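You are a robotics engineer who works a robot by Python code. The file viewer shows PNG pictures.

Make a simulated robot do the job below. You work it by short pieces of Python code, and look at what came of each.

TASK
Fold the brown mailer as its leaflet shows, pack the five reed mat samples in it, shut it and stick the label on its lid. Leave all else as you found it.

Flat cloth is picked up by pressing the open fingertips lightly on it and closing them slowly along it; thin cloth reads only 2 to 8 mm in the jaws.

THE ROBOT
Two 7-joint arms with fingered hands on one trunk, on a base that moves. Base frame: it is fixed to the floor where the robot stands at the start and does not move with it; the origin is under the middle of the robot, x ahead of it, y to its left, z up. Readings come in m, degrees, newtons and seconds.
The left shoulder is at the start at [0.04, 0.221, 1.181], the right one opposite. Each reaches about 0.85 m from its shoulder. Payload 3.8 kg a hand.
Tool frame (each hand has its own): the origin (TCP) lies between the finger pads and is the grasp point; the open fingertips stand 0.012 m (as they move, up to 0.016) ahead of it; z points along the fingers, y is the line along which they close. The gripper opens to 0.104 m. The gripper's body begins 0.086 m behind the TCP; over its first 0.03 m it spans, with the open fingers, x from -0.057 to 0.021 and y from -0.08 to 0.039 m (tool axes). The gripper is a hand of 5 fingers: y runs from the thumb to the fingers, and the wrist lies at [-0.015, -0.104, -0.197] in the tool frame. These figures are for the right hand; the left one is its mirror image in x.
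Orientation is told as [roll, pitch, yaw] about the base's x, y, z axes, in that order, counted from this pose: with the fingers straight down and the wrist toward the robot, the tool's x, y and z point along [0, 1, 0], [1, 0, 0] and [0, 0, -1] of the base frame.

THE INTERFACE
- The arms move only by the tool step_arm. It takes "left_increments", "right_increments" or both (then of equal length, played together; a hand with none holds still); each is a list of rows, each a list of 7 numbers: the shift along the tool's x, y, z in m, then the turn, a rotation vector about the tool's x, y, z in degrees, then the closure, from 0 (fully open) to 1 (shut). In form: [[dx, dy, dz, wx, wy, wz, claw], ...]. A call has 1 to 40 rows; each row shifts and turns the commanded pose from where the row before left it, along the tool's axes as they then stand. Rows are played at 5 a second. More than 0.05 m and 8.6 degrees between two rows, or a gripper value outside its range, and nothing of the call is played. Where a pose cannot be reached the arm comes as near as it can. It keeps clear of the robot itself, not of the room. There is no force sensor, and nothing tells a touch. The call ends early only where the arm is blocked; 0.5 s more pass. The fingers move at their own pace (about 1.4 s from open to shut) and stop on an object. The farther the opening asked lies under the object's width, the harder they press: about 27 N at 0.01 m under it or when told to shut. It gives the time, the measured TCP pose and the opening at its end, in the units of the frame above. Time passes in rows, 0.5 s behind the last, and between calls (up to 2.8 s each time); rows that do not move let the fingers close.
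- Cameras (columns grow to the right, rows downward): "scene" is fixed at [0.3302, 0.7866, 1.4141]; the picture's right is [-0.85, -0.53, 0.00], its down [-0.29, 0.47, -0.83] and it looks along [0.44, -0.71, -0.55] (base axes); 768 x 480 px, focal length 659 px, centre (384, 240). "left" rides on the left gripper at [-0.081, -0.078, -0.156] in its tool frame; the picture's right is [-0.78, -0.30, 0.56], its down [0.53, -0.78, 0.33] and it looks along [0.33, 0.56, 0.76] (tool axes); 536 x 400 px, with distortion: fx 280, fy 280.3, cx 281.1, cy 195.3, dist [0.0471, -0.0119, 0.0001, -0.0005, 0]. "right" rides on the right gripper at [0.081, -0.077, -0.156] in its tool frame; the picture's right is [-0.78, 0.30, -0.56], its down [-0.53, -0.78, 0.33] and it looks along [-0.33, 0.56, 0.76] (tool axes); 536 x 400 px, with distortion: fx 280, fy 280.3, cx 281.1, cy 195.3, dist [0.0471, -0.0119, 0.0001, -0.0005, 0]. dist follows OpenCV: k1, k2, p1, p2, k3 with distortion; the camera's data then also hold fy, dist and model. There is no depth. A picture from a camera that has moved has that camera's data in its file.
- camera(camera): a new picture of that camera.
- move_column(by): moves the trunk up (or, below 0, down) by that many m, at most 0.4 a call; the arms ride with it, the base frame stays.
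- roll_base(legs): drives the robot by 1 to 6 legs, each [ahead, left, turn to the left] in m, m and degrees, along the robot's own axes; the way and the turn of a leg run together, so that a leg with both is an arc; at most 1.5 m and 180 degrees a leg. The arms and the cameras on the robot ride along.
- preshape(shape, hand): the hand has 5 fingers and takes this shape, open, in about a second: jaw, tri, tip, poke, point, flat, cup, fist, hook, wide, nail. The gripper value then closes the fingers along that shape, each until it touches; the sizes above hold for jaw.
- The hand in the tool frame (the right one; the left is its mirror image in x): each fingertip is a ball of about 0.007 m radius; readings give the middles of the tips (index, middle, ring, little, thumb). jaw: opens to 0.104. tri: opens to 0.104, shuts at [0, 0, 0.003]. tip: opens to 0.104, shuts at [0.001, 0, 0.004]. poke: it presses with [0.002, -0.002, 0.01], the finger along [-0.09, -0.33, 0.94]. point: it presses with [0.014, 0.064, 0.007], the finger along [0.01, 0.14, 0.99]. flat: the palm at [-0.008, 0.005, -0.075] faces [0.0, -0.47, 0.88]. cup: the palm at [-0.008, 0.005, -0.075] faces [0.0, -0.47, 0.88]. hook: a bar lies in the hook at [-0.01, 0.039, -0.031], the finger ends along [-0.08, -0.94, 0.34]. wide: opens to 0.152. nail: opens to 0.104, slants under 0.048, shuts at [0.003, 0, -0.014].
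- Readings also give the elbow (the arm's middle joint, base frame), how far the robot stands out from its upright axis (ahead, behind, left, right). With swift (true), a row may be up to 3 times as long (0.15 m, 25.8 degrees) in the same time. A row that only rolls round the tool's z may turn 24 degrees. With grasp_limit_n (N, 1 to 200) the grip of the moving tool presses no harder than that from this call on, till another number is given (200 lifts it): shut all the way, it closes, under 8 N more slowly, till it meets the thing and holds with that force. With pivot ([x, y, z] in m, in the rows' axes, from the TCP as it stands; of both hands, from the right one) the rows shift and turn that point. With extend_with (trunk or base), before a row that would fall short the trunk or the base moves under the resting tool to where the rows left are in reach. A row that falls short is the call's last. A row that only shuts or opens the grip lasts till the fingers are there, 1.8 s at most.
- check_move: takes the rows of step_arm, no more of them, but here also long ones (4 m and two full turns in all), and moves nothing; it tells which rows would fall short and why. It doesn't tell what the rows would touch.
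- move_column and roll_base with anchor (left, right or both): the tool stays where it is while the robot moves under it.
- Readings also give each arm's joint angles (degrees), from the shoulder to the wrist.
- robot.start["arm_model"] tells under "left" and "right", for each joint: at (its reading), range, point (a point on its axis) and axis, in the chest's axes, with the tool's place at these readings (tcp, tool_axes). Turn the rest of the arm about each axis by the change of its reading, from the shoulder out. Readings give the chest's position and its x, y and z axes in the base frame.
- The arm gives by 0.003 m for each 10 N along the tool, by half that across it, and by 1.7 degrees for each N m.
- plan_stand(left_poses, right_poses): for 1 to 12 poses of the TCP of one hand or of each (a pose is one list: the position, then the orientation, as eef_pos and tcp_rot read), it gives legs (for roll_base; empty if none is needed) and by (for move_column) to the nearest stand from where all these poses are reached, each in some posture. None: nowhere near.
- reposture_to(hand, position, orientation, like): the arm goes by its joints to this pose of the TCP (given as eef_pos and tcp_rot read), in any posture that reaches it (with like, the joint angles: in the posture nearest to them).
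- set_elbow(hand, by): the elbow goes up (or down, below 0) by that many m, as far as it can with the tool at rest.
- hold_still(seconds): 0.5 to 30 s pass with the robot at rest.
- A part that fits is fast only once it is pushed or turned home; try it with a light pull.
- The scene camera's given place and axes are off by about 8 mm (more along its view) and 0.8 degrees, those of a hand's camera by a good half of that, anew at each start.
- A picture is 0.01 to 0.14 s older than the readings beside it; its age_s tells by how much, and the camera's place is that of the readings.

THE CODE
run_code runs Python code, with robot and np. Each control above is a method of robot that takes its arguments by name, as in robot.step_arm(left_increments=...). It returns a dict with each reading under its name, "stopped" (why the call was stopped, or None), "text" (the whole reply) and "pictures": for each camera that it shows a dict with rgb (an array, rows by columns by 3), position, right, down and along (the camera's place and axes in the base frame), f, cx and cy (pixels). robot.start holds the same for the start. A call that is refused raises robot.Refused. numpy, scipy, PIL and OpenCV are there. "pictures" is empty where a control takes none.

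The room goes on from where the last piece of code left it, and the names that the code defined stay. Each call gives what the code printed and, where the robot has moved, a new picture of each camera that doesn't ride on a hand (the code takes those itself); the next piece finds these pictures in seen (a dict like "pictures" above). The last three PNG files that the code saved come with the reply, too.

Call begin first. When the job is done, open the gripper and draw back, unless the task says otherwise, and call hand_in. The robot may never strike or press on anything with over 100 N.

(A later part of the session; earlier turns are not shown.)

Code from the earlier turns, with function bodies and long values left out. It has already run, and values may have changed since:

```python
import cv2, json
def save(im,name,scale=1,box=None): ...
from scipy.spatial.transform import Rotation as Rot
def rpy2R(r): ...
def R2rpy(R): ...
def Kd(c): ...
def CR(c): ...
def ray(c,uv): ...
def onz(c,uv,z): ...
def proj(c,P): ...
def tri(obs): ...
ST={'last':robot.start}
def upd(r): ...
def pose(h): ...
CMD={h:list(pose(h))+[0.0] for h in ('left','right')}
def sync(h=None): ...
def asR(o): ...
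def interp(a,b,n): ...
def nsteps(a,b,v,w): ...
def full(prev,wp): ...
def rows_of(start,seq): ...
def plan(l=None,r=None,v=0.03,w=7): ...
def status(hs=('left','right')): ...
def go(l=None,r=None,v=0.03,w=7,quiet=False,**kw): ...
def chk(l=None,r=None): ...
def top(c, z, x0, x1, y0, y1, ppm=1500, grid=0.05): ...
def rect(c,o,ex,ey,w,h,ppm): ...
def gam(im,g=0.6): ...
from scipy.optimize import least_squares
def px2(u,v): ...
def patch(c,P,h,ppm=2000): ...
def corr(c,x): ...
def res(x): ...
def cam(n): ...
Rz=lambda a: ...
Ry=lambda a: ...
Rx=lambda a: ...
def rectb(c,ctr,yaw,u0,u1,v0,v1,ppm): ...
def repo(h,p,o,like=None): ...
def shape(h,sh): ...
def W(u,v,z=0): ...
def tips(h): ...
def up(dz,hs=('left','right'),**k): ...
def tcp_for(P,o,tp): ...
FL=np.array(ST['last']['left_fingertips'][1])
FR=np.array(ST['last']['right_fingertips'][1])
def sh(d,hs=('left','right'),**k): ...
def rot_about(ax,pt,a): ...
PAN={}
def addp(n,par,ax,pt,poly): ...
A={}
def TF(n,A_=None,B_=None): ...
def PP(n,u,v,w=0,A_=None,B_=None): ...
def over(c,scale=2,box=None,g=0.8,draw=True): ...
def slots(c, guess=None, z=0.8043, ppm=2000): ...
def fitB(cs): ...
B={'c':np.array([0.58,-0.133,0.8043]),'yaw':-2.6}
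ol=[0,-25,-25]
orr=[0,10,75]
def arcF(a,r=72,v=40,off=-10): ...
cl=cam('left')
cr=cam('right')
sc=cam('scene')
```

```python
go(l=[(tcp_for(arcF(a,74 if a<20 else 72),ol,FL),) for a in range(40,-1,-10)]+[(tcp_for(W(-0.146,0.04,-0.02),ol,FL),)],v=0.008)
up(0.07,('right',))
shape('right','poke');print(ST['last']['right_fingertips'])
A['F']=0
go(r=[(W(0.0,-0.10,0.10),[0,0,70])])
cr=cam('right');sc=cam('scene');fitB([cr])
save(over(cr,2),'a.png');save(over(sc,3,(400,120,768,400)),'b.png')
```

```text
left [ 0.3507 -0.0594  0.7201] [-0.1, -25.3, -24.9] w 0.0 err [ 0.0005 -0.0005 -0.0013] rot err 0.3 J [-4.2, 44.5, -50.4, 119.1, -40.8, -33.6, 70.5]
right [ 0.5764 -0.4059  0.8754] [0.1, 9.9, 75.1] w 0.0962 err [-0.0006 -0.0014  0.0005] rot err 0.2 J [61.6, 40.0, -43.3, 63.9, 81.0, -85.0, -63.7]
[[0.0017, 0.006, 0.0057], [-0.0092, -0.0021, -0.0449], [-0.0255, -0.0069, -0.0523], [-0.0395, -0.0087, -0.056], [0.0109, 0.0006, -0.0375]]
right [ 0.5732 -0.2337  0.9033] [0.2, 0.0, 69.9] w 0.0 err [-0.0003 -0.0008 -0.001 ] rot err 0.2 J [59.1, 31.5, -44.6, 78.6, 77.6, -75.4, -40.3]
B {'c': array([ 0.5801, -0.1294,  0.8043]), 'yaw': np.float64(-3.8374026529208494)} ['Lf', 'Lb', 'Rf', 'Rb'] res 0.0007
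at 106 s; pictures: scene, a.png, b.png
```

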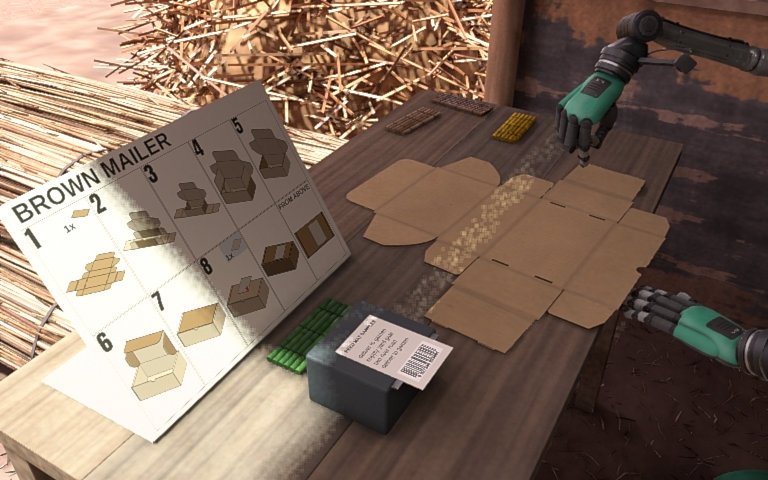

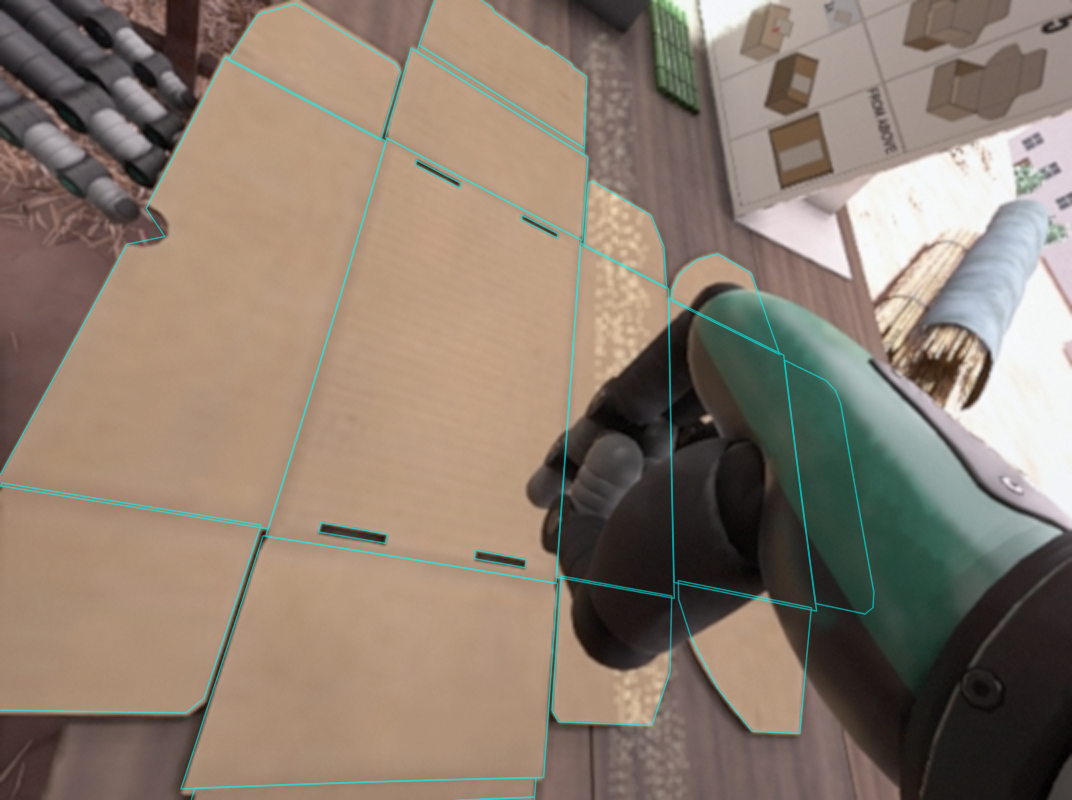

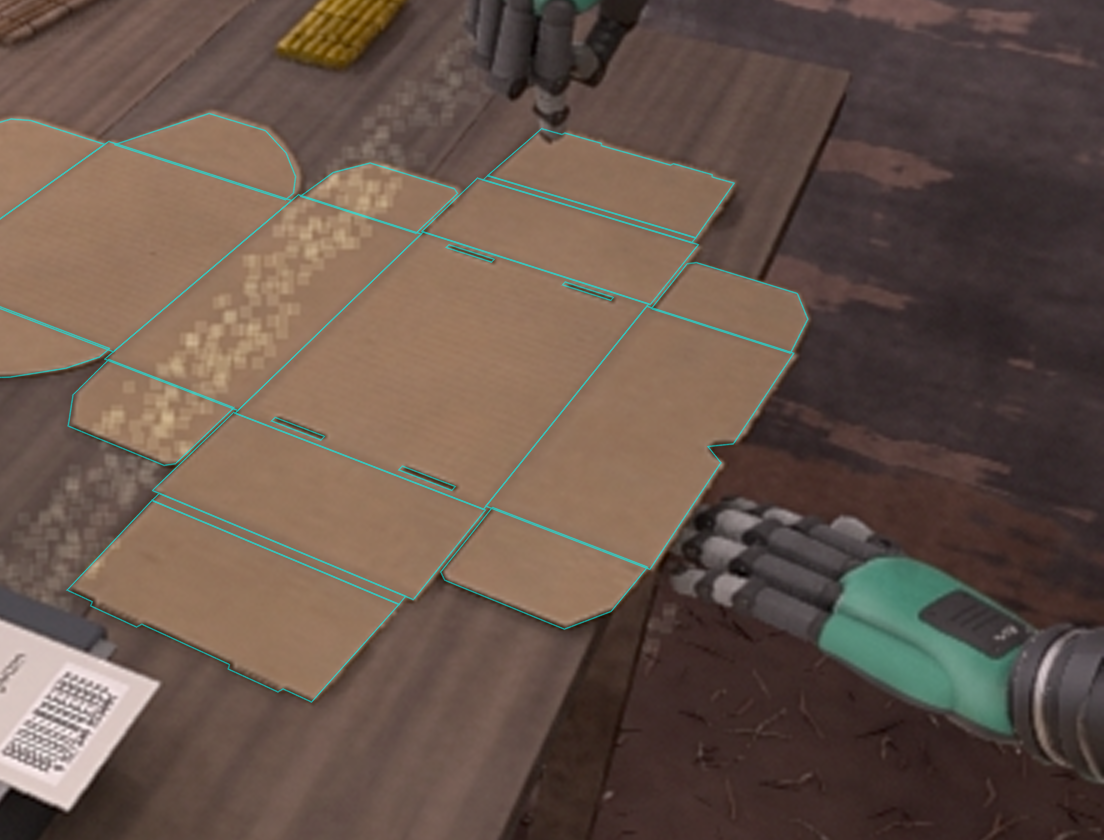

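```python
def tp(h,i=0): return np.array(ST['last'][h+'_fingertips'][i])
oR=[0,0,70];PR=tp('right')
go(r=[(tcp_for(W(0.092,0.01,0.08),oR,PR),oR),(tcp_for(W(0.092,0.01,0.013),oR,PR),)],v=0.025)
go(r=[(tcp_for(W(0.092,0.01,0.005),oR,PR),)],l=[(tcp_for(W(-0.144,0.04,-0.02),ol,FL),)],v=0.004)
print(tips('right')[0])
def arcT(a,r,v=0.04,off=-0.010):
    t=np.radians(a);return W(0.07-r*np.cos(t)+off*np.sin(t),v,r*np.sin(t)+off*np.cos(t))
go(l=[(tcp_for(arcT(a,r),ol,FL),) for a,r in [(0,.215),(5,.215),(10,.205),(20,.2),(30,.2),(40,.2)]],v=0.01)
print(tips('right')[0])
status()
sc=cam('scene');cr=cam('right')
save(over(cr,2),'a.png');save(over(sc,3,(380,60,768,400)),'b.png')
```

```text
right [ 0.6686 -0.1327  0.8867] [0.0, 0.1, 70.2] w 0.0 err [-0.0065 -0.006   0.0665] rot err 0.2 J [83.3, -6.0, -45.2, 10.3, 76.1, -66.5, -65.6]
left [ 0.3556 -0.0535  0.7211] [-0.2, -25.1, -25.0] w 0.0 err [ 0.0002 -0.0011 -0.0003] rot err 0.2 J [-3.9, 45.4, -49.8, 119.0, -40.0, -32.9, 70.8]
right [ 0.6685 -0.1323  0.8806] [-0.1, 0.0, 70.2] w 0.0 err [-0.0066 -0.0056  0.0684] rot err 0.2 J [82.5, -5.7, -45.5, 10.9, 76.2, -65.8, -65.6]
[ 0.666  -0.1312  0.8777]
left [ 0.4108 -0.0567  0.8613] [-0.2, -25.0, -25.0] w 0.0 err [ 0.0012 -0.0007 -0.001 ] rot err 0.2 J [15.6, 52.8, -49.7, 135.9, -6.9, -49.5, 54.9]
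[ 0.6685 -0.1294  0.8763]
left [ 0.4108 -0.0567  0.8613] [-0.2, -25.0, -25.0] w 0.0 err [ 0.0012 -0.0007 -0.001 ] rot err 0.2 J [15.6, 52.8, -49.7, 135.9, -6.9, -49.5, 54.9]
right [ 0.6686 -0.1323  0.8804] [-0.1, 0.0, 70.2] w 0.0 err [-0.0065 -0.0056  0.0682] rot err 0.2 J [82.5, -5.7, -45.5, 10.9, 76.1, -65.8, -65.6]
at 113 s; pictures: scene, a.png, b.png
```

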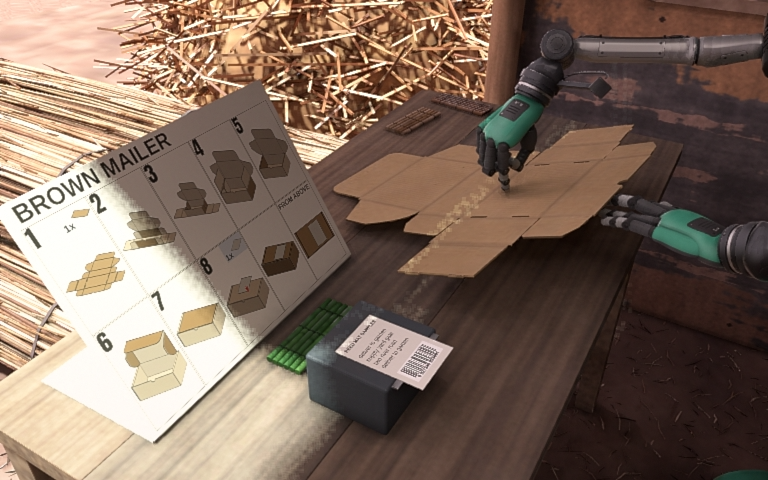

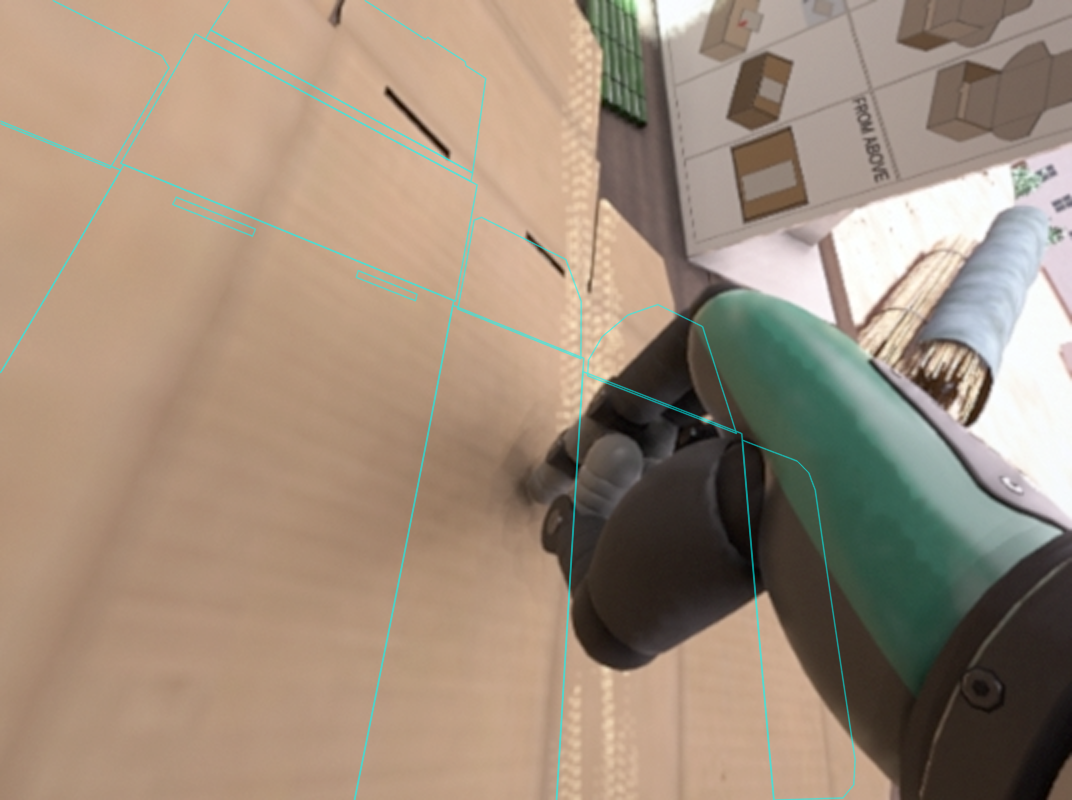

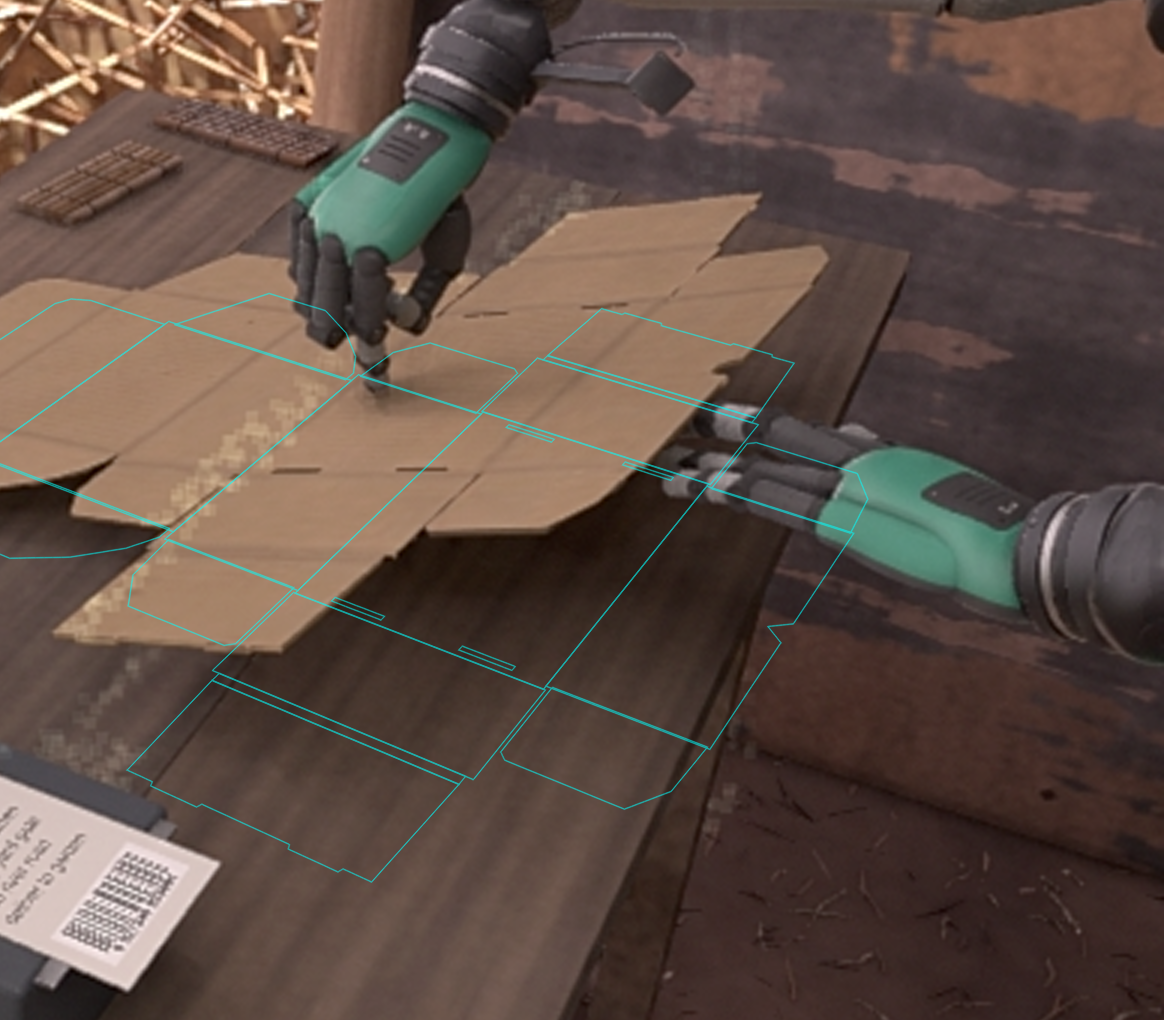

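```python
class Short(Exception): pass
def go(l=None,r=None,v=0.03,w=7,quiet=False,check=True,tol=0.012,**kw):
    seq=plan(l,r,v,w);N=len(next(iter(seq.values())))
    for i in range(0,N,40):
        a={h+'_increments':rows_of(CMD[h],seq[h][i:i+40]) for h in seq}
        if check and 'extend_with' not in kw:
            t=robot.check_move(**a)['text']
            if 'every row is in reach' not in t: raise Short(t[:900])
        res=upd(robot.step_arm(**a,**kw))
        for h in seq: CMD[h]=list(seq[h][min(N,i+40)-1])
        bad=[h for h in seq if np.linalg.norm(pose(h)[0]-CMD[h][0])>tol or Rot.from_matrix(pose(h)[1].T@CMD[h][1]).magnitude()>0.1]
        if res['stopped'] or bad:
            status(seq.keys());print(res['text'][-500:]);print(res['text'][:300])
            for h in seq: sync(h)
            raise Short('stopped: %s %s'%(res['stopped'],bad))
    if not quiet: status(seq.keys())
    return True
sync('right')
go(r=[(CMD['right'][0]+[-0.03,-0.03,0.04],None)],tol=0.1)
print(tips('left'))
sh([0,0,-0.05],('left',),v=0.008)
sc=cam('scene');cr=cam('right')
save(over(cr,2,draw=False),'a.png');save(over(sc,3,(380,60,768,400),draw=False),'b.png')
```

```text
Traceback (most recent call last):
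  File "code22", line 20, in <module>
    go(r=[(CMD['right'][0]+[-0.03,-0.03,0.04],None)],tol=0.1)
    ~~^^^^^^^^^^^^^^^^^^^^^^^^^^^^^^^^^^^^^^^^^^^^^^^^^^^^^^^
  File "code22", line 9, in go
    if 'every row is in reach' not in t: raise Short(t[:900])
                                         ^^^^^^^^^^^^^^^^^^^^
Short: right hand would fall short: row 1, 2 (row 1: joint 4 at its end (1 is at the shoulder); short by 0.021 m and 0.0 degrees; another posture of the arm reaches the last pose; with extend_with the robot looks for a place from which the rows are in reach)
right fingertips at the last pose, as now bent (base frame): [[0.638, -0.159, 0.915], [0.646, -0.169, 0.966], [0.66, -0.177, 0.974], [0.671, -0.182, 0.981], [0.632, -0.163, 0.96]]
at 113 s; pictures: scene
```

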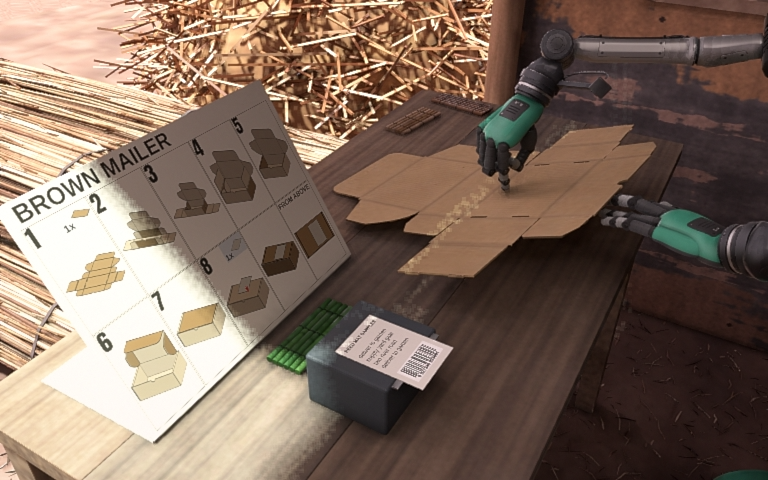

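```python
p=CMD['right'][0]
for d,o in [([-0.04,-0.01,0.02],None),([-0.05,-0.02,0.02],[0,0,55]),([-0.05,-0.0,0.02],[0,-8,60])]:
    chk(r=[(p+np.array(d)/2,),(p+d,o)])
print(ST['last']['text'])
```

```text
right hand would fall short: row 1, 2 (row 1: joint 4 at its end (1 is at the shoulder); short by 0.019 m and 0.0 degrees; another posture of the arm reaches the last pose; with extend_with the robot looks for a place from which the rows are in reach)
right fingertips at the last pose, as now bent (base frame): [[0.628, -0.139, 0.895], [0.636, -0.149, 0.946], [0.65, -0.157, 0.954], [0.661, -0.162, 0.961], [0.622, -0.143, 0.94]]
right hand would fall short: row 1, 2 (row 1: joint 4 at its end (1 is at the shoulder); short by 0.025 m and 0.0 degrees; another posture of the arm reaches the last pose; with extend_with the robot looks for a place from which the rows are in reach)
right fingertips at the last pose, as now bent (base frame): [[0.619, -0.149, 0.895], [0.624, -0.161, 0.946], [0.635, -0.172, 0.954], [0.644, -0.18, 0.961], [0.612, -0.151, 0.94]]
right hand would fall short: row 1, 2 (row 1: joint 4 at its end (1 is at the shoulder); short by 0.023 m and 0.0 degrees; another posture of the arm reaches the last pose; with extend_with the robot looks for a place from which the rows are in reach)
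right fingertips at the last pose, as now bent (base frame): [[0.619, -0.128, 0.896], [0.621, -0.146, 0.945], [0.633, -0.157, 0.953], [0.642, -0.165, 0.96], [0.609, -0.137, 0.94]]
time_s: 113.5
left_eef_pos: [0.4108, -0.0567, 0.8613]
left_tcp_rot: [-0.2, -25.0, -25.0]
left_grip_width: 0.0
left_shape: flat
left_fingertips: [[-0.0117, 0.0966, -0.025], [0.0104, 0.1065, -0.0246], [0.0319, 0.0953, -0.0193], [0.0552, 0.075, -0.0359], [-0.0399, 0.0565, -0.0469]]
left_joint angles: [15.6, 52.8, -49.7, 135.9, -6.9, -49.5, 54.9]
left_elbow: [0.0934, 0.3211, 0.9918]
right_eef_pos: [0.6686, -0.1323, 0.8804]
right_tcp_rot: [-0.1, 0.0, 70.2]
right_grip_width: 0.0
right_shape: poke
right_fingertips: [[0.0011, 0.0027, 0.0041], [-0.0098, -0.0033, -0.0477], [-0.0242, -0.0077, -0.0542], [-0.0367, -0.0072, -0.0627], [0.0061, -0.0034, -0.0408]]
right_joint angles: [82.5, -5.7, -45.5, 10.9, 76.1, -65.8, -65.6]
right_elbow: [0.329, -0.2931, 1.1324]
left joints allow a turn about the tool's z of: [300.0, -110.0]
trunk travel left (down, up): [-0.256, 0.201]
robot x, y, heading: [-0.0013, -0.1206, -0.2]
stands out: [0.734, 0.316, 0.51, 0.323]
chest position: [0.0015, -0.1207, 1.1831]
chest axes: [[0.9942, -0.0003, -0.1077], [0.0003, 1.0, 0.0], [0.1077, 0.0, 0.9942]]
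at 113 s; pictures: scene
```

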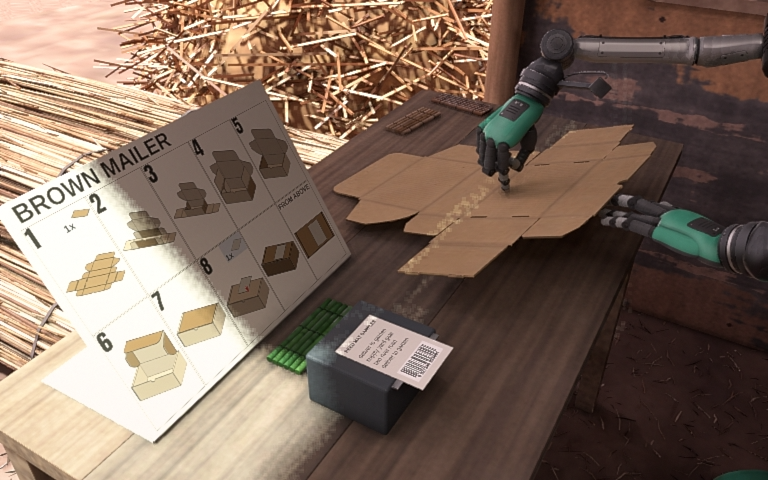

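```python
print(tips('left'))
sh([-0.005,0,-0.06],('left',),v=0.008)
sc=cam('scene');save(over(sc,3,(380,60,768,400),draw=False),'b.png')
print(tips('left'))
```

```text
[[ 0.4756 -0.0998  0.9248]
 [ 0.4933 -0.0836  0.9286]
 [ 0.4952 -0.0608  0.919 ]
 [ 0.4821 -0.0289  0.9254]
 [ 0.4224 -0.106   0.9278]]
left [ 0.4044 -0.0565  0.8012] [-0.2, -25.1, -25.0] w 0.0 err [-0.0002 -0.0005 -0.0011] rot err 0.2 J [9.3, 49.3, -50.6, 127.7, -17.3, -41.9, 58.4]
[[ 0.4691 -0.0995  0.8649]
 [ 0.4885 -0.0842  0.8637]
 [ 0.4887 -0.0606  0.859 ]
 [ 0.4756 -0.0287  0.8654]
 [ 0.4159 -0.1057  0.8678]]
at 116 s; pictures: scene, b.png
```

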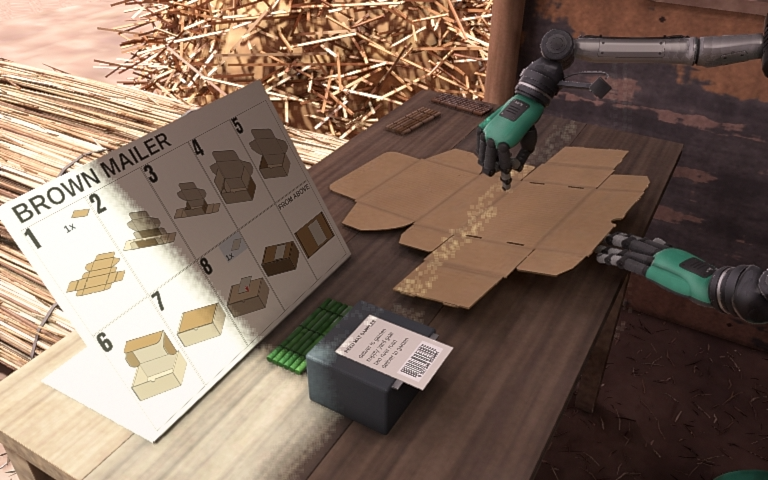

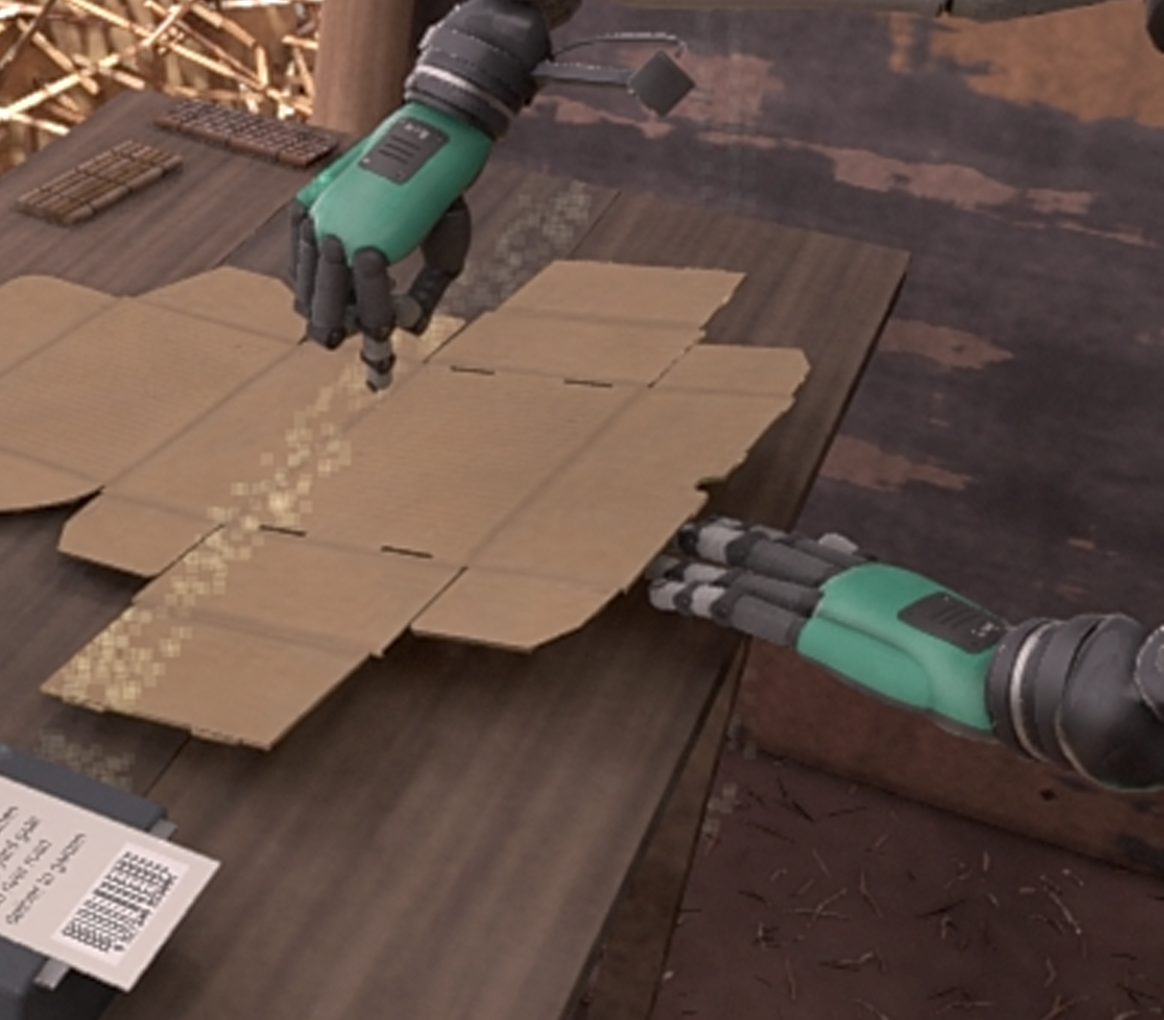

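```python
repo('right',[0.58,-0.22,0.95],[0,0,55],[60,35,-44,80,65,-78,-20])
AM=robot.start['arm_model']
def fk(h,q,full=False):
    m=AM[h];T=np.eye(4);pts=[]
    for i in range(7):
        pts.append((T@np.r_[m['point'][i],1])[:3])
        T=T@rot_about(m['axis'][i],m['point'][i],q[i]-m['at'][i])
    p=(T@np.r_[m['tcp'],1])[:3];Rm=T[:3,:3]@np.array(m['tool_axes']).T
    r_=ST['last'];C=np.array(r_['chest axes']).T;c0=np.array(r_['chest position'])
    if full: return c0+C@p,C@Rm,np.array(pts)@C.T+c0
    return c0+C@p,C@Rm
for h in ('left','right'):
    p,Rm,pts_=fk(h,ST['last'][h+'_joint angles'],True);print(p,pose(h)[0],R2rpy(Rm),'wrist in tool',Rm.T@(pts_[5]-p),Rm.T@(pts_[6]-p))
q=list(ST['last']['right_joint angles'])
for a in [2,10,20,25,30,40,50,60,80,100,120,144]:
    q[3]=a;pts_=fk('right',q,True)[2];print(a,np.linalg.norm(pts_[5]-pts_[1]).round(3),end='; ')
print(pts_[1])
cr=cam('right');save(over(cr,2,draw=False),'a.png')
```

```text
right [ 0.5809 -0.2201  0.9508] [-0.1, 0.0, 54.9] w 0.0 err [ 0.0009 -0.0001  0.0008] rot err 0.1 J [60.1, 30.9, -42.2, 86.1, 67.4, -76.1, -18.7]
[ 0.4043 -0.0551  0.8001] [ 0.4041 -0.0567  0.801 ] [ -0.1275 -25.1756 -24.9931] wrist in tool [ 0.0149 -0.1044 -0.1973] [ 0.0149 -0.0714 -0.1533]
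[ 0.5801 -0.2184  0.9496] [ 0.5809 -0.2201  0.9508] [ 0.1065  0.0007 54.9218] wrist in tool [-0.015  -0.1045 -0.1972] [-0.015  -0.0714 -0.1533]
2 0.621; 10 0.623; 20 0.621; 25 0.618; 30 0.614; 40 0.603; 50 0.587; 60 0.567; 80 0.513; 100 0.445; 120 0.363; 144 0.25; [ 0.0405 -0.3405  1.1797]
at 119 s; pictures: scene, a.png
```

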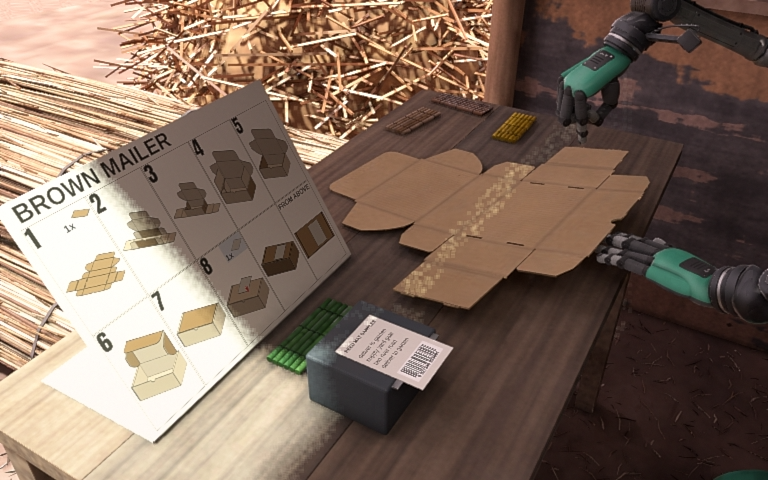

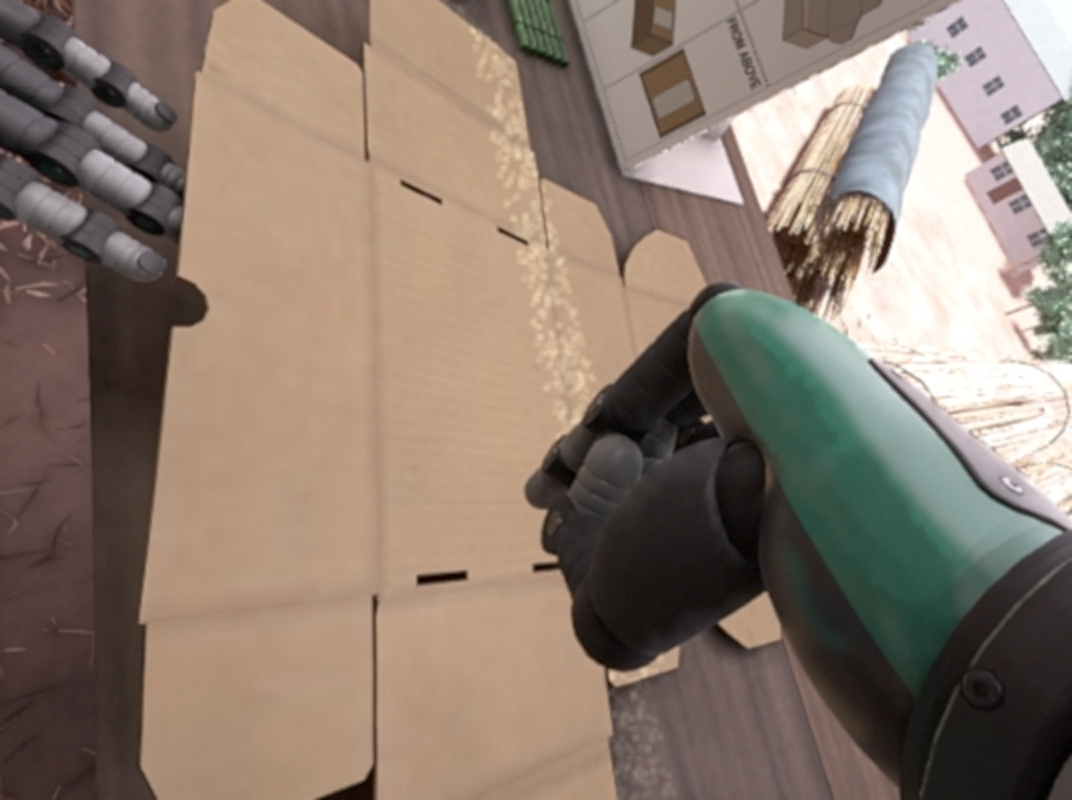

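```python
def fit(obs,free):
    # obs: (cam,panel,u,v,px,py); free: names in A or x,y,z,yaw,pitch,roll
    def get(k): return B['c']['xyz'.index(k)]*100 if k in('x','y','z') else (B.get(k,0) if k in('yaw','pitch','roll') else A.get(k,0))
    def put(x):
        for k,v in zip(free,x):
            if k in('x','y','z'): B['c']['xyz'.index(k)]=v/100
            elif k in('yaw','pitch','roll'): B[k]=float(v)
            else: A[k]=float(v)
    def f(x):
        put(x);return np.ravel([proj(c,PP(n,u,v))-[px,py] for c,n,u,v,px,py in obs])
    s_=least_squares(f,[get(k) for k in free],loss='soft_l1',f_scale=1.5,diff_step=None);r_=f(s_.x)
    print({k:round(float(v),2) for k,v in zip(free,s_.x)},'res',np.linalg.norm(r_.reshape(-1,2),axis=1).round(1))
def O(c,scale,off,items): return [(c,n,u,v,(px+0.5)/scale-0.5+off[0],(py+0.5)/scale-0.5+off[1]) for n,u,v,px,py in items]
B['c']=np.array([0.635,-0.13,0.85]);B['pitch']=7
ob=O(cr,2,(0,0),[('base',-36.5,110,421,192),('base',36.5,110,513,236),('base',-36.5,-110,442,577),('F',-153,-114,140,623),('F',-153,114,196,73),('F',-143,0,207,302)])
ob+=O(sc,3,(380,60),[('base',-36.5,110,407,552),('base',36.5,110,283,531),('base',-36.5,-110,588,383),('base',36.5,-110,473,370),('IL',-64,289,268,748),('IL',64,289,41,690),('IR',-64,-289,745,273),('DL',255,179,-100,-100)][:-1])
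fit(ob,['x','y','z','yaw','pitch','roll'])
print(PP('F',-153,-60),PP('F',-153,40),PP('tuck',364,0))
shape('right','jaw')
Rb=TF('F')[:3,:3];Rg=Rb@rpy2R([0,-85,0]);print(R2rpy(Rg))
Pg=PP('F',-130,-70,-1.5)
chk(r=[([0.42,-0.25,0.97],[0,-30,20],0.5),(Pg-Rg[:,2]*0.07,Rg),(Pg,)])
```

```text
{'x': 62.91, 'y': -13.41, 'z': 84.03, 'yaw': -5.16, 'pitch': 14.73, 'roll': 0.01} res [0.6 1.9 0.5 1.3 1.3 3.2 2.  1.5 2.5 2.  3.  1.4 1.7]
[ 0.4764 -0.1805  0.8791] [ 0.4854 -0.0809  0.8792] [ 0.9798 -0.1657  0.7477]
[  0.0398 -70.2714  -5.1974]
right hand would fall short: row 1, 2 (row 1: joint 4 at its end (1 is at the shoulder); short by 0.019 m and 5.0 degrees; another posture of the arm reaches the last pose; with extend_with the robot looks for a place from which the rows are in reach)
right fingertips at the last pose, as now bent (base frame): [[0.52, -0.188, 0.921], [0.52, -0.205, 0.926], [0.516, -0.222, 0.928], [0.495, -0.235, 0.932], [0.479, -0.191, 0.816]]
at 120 s; pictures: scene
```

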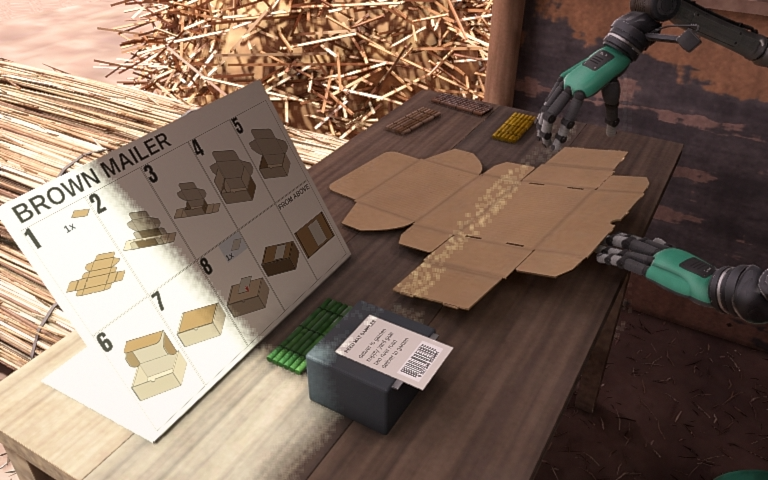

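```python
def wrist(h,p,o):
    sg=1 if h=='left' else -1
    return np.array(p)+asR(o)@np.array([0.015*sg,-0.1044,-0.1973])
def shoulder(h):
    r_=ST['last'];return np.array(r_['chest position'])+np.array(r_['chest axes']).T@np.array([0.0398,0.221 if h=='left' else -0.221,0])
def rch(h,p,o): return round(float(np.linalg.norm(wrist(h,p,o)-shoulder(h))),3)
Pg=PP('F',-132,-75,-1.5);Rg=Rb@rpy2R([0,-88,0])
path=[([0.50,-0.24,0.945],[0,-10,10],0.55),([0.43,-0.23,0.915],[0,-50,0]),(Pg-Rg[:,2]*0.07,Rg)]
print([rch('right',w[0],w[1]) for w in path])
go(r=path,v=0.02)
print(tips('right'))
cr=cam('right');save(over(cr,2),'a.png')
```

```text
[0.338, 0.293, 0.401]
right [ 0.4298 -0.1915  0.893 ] [0.6, -73.2, -5.9] w 0.0464 err [ 0.0017 -0.0003  0.0005] rot err 0.2 J [7.7, 31.5, -62.7, 110.8, -98.0, -73.4, 104.2]
[[ 0.4434 -0.1876  0.9211]
 [ 0.441  -0.2036  0.921 ]
 [ 0.4366 -0.219   0.9228]
 [ 0.4234 -0.2345  0.9279]
 [ 0.4236 -0.1907  0.8623]]
at 127 s; pictures: scene, a.png
```

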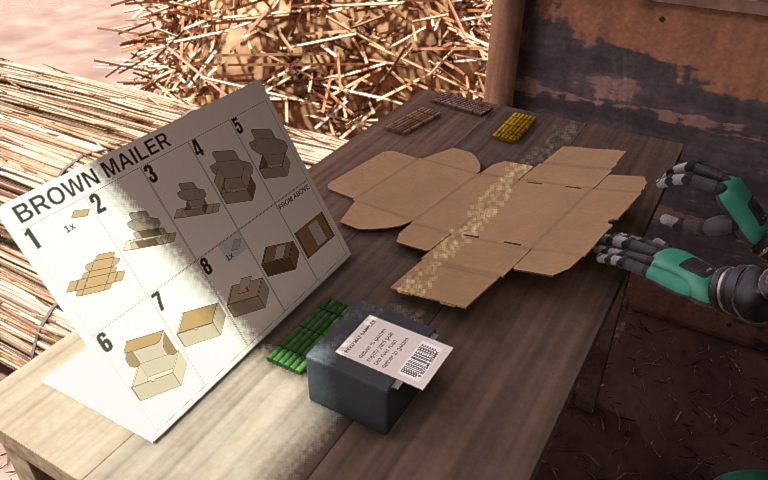

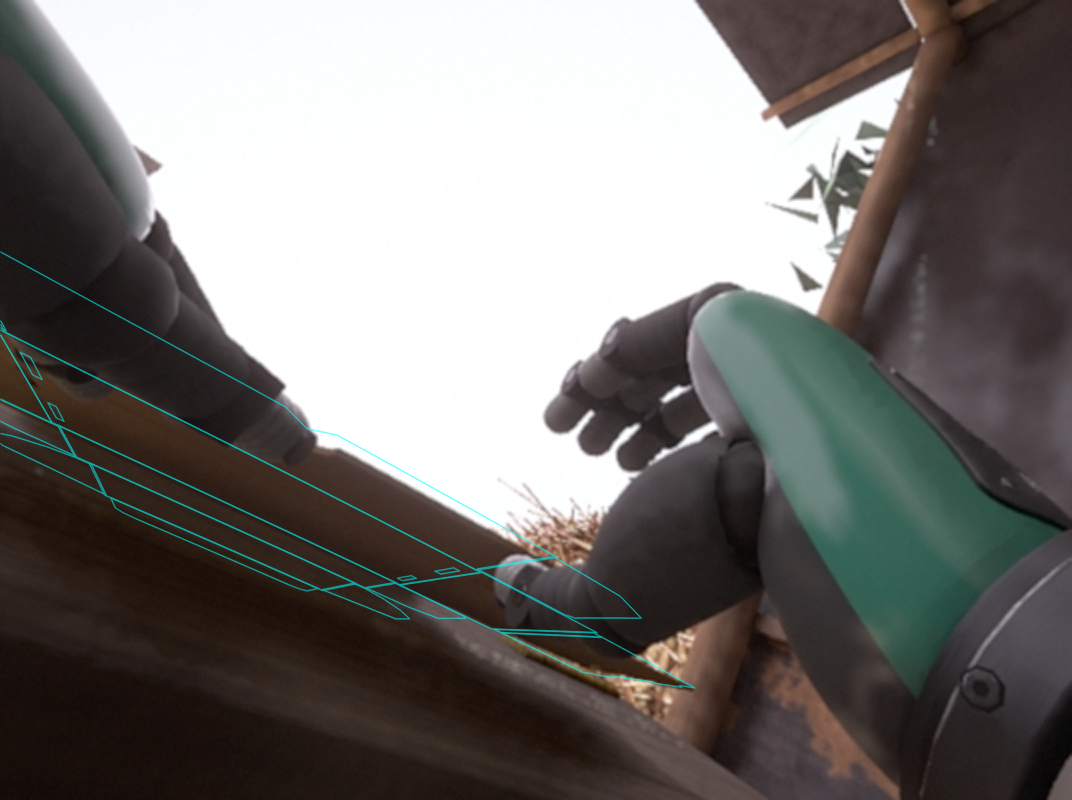

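```python
go(r=[(Pg+[0,0,-0.004],)],v=0.015)
go(r=[(None,None,0.8),(None,None,1.0)],grasp_limit_n=12)
print(ST['last']['right_fingertips'])
go(l=[(CMD['left'][0]+[-0.02,0,-0.02],),(CMD['left'][0]+[-0.06,0.06,-0.01],)],v=0.015)
sc=cam('scene');save(over(sc,3,(380,60,768,400)),'b.png')
cr=cam('right');save(over(cr,2),'a.png')
```

```text
right [ 0.4957 -0.1971  0.8679] [0.3, -73.0, -5.6] w 0.0464 err [ 0.0008  0.0002 -0.0005] rot err 0.3 J [14.6, 27.3, -59.9, 98.4, -95.3, -68.9, 110.8]
right [ 0.4956 -0.197   0.8676] [0.2, -72.9, -5.4] w 0.0001 err [ 0.0007  0.0003 -0.0008] rot err 0.4 J [14.6, 27.3, -59.9, 98.4, -95.3, -68.8, 110.8]
[[0.0058, 0.0029, 0.0039], [-0.0108, 0.004, 0.0027], [-0.0276, 0.0016, 0.0007], [-0.0428, 0.0021, -0.0125], [-0.0001, -0.01, 0.0029]]
left [0.3436 0.003  0.7905] [-0.1, -25.3, -24.9] w 0.0 err [-0.001  -0.001  -0.0018] rot err 0.3 J [-9.6, 64.1, -41.6, 134.6, -33.9, -34.8, 76.3]
at 133 s; pictures: scene, b.png, a.png
```

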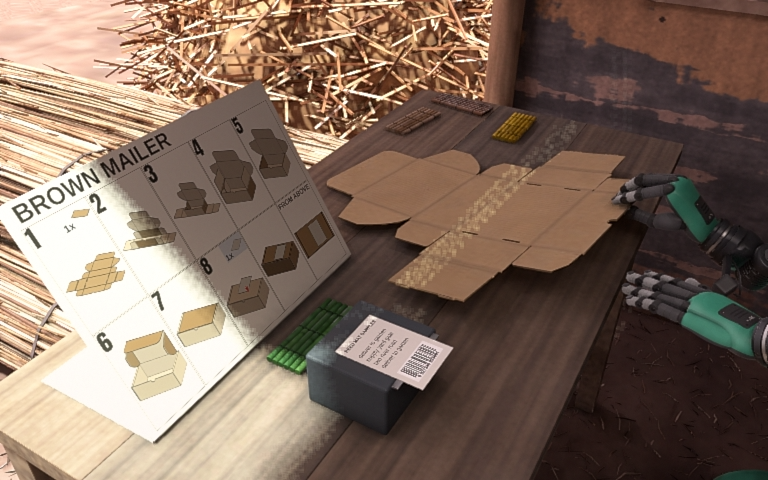

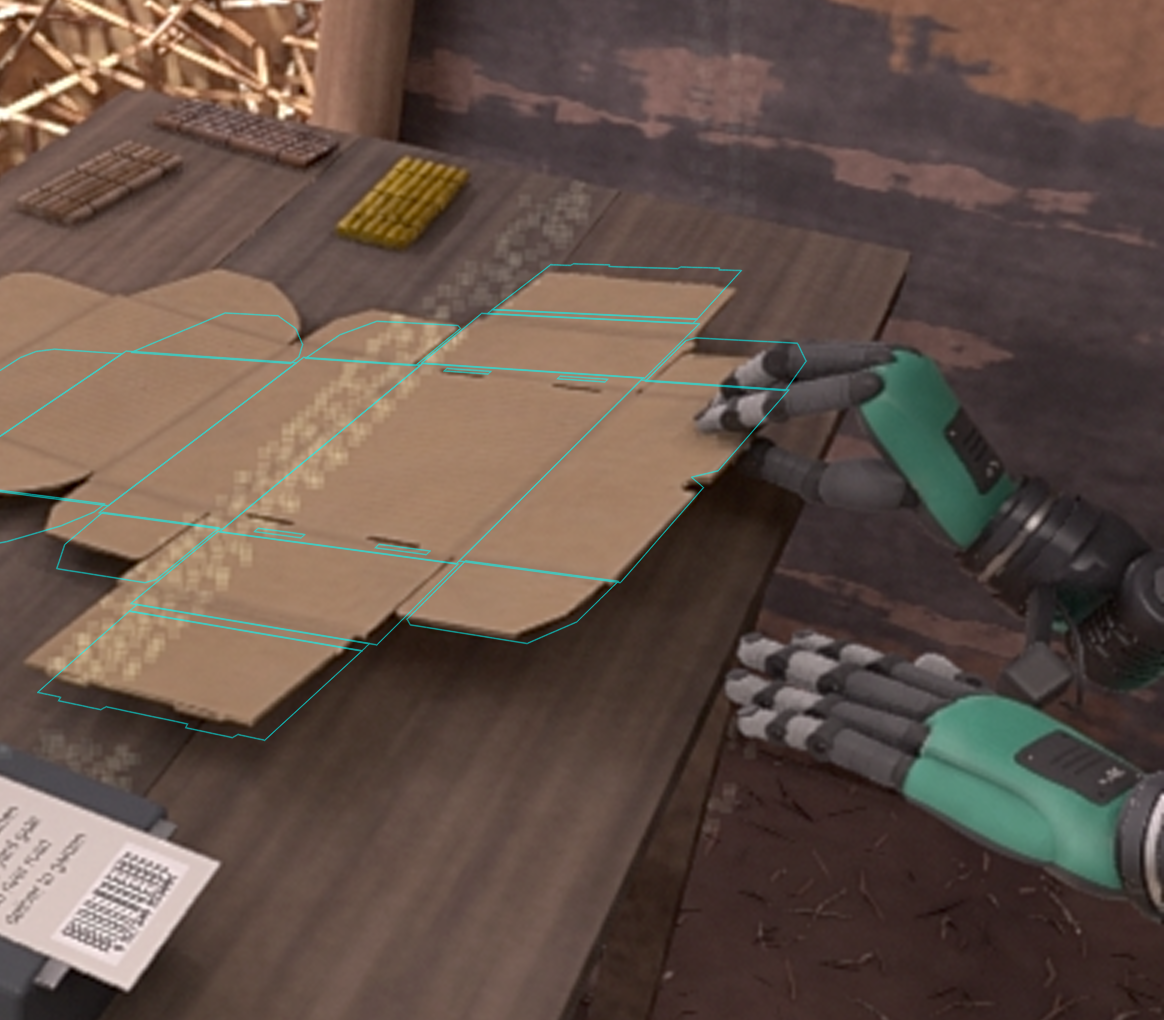

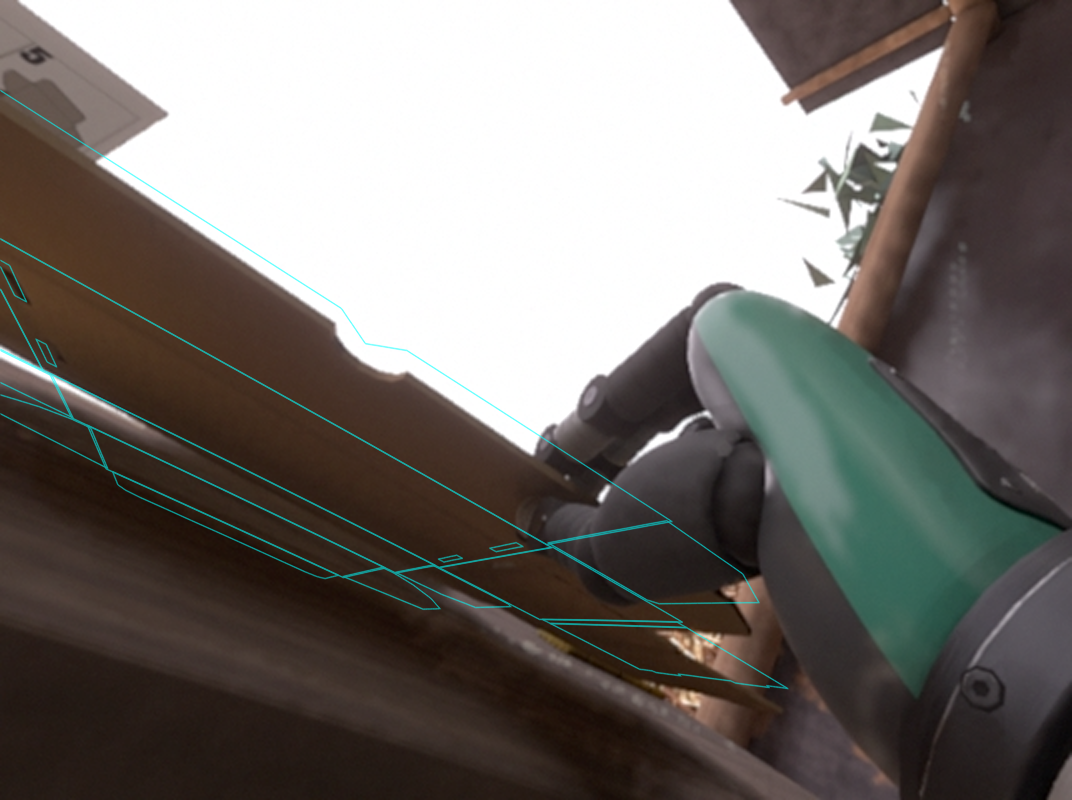

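```python
go(l=[([0.36,0.12,0.82],),([0.42,0.16,0.93],[0,-10,-30]),([0.50,0.08,0.96],[0,0,-55])],v=0.03)
shape('left','poke')
Rg0=rpy2R([0,-80,0])
go(r=[([0.40,-0.21,0.84],Rg0)],v=0.012)
cl=cam('left');sc=cam('scene')
B.update(c=np.array([0.53,-0.135,0.822]),yaw=0,pitch=7,roll=0);A['K']=4
save(over(cl,2),'a.png');save(over(sc,3,(380,100,768,420)),'b.png')
```

```text
left [0.5007 0.0794 0.9587] [-0.2, -0.3, -55.1] w 0.0 err [ 0.0007 -0.0006 -0.0013] rot err 0.4 J [-36.4, 131.5, 24.3, 106.4, -35.8, 27.3, 135.7]
Traceback (most recent call last):
  File "code29", line 5, in <module>
    go(r=[([0.40,-0.21,0.84],Rg0)],v=0.012)
    ~~^^^^^^^^^^^^^^^^^^^^^^^^^^^^^^^^^^^^^
  File "code22", line 9, in go
    if 'every row is in reach' not in t: raise Short(t[:900])
                                         ^^^^^^^^^^^^^^^^^^^^
Short: right hand would fall short: row 9 (row 9: the arm would meet the robot's body; short by 0.004 m and 0.0 degrees; the last pose is in reach with the trunk moved by -0.05 m; with extend_with the robot looks for a place from which the rows are in reach)
right fingertips at the last pose, as now bent (base frame): [[0.404, -0.204, 0.842], [0.405, -0.221, 0.843], [0.4, -0.237, 0.841], [0.388, -0.253, 0.844], [0.401, -0.209, 0.83]]
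at 137 s; pictures: scene
```

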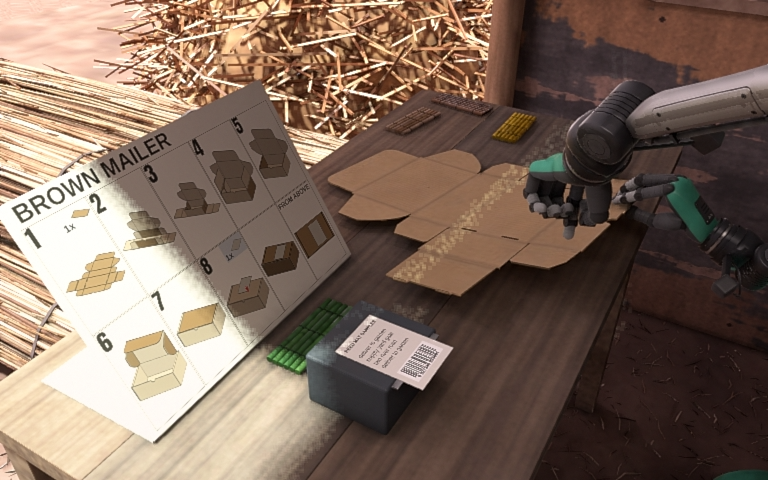

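```python
repo('left',[0.54,0.05,0.96],[0,0,-55],[60,35,-44,85,65,-78,-20])
go(r=[([0.405,-0.21,0.862],[0,-73,0])],v=0.012)
cl=cam('left');sc=cam('scene')
B.update(c=np.array([0.533,-0.135,0.832]),yaw=0,pitch=13,roll=0);A['K']=9
save(over(cl,2),'a.png');save(over(sc,3,(380,100,768,420)),'b.png')
```

```text
left [0.5407 0.0482 0.96  ] [-0.2, 0.2, -55.2] w 0.0 err [ 0.0007 -0.0018  0.    ] rot err 0.3 J [51.3, 41.4, -32.0, 97.1, 72.2, -80.5, -21.5]
right [ 0.4056 -0.2098  0.8609] [-1.1, -72.8, 1.1] w 0.0001 err [ 0.0006  0.0002 -0.0011] rot err 0.4 J [5.1, 38.6, -64.1, 110.2, -101.5, -72.9, 113.4]
at 143 s; pictures: scene, a.png, b.png
```

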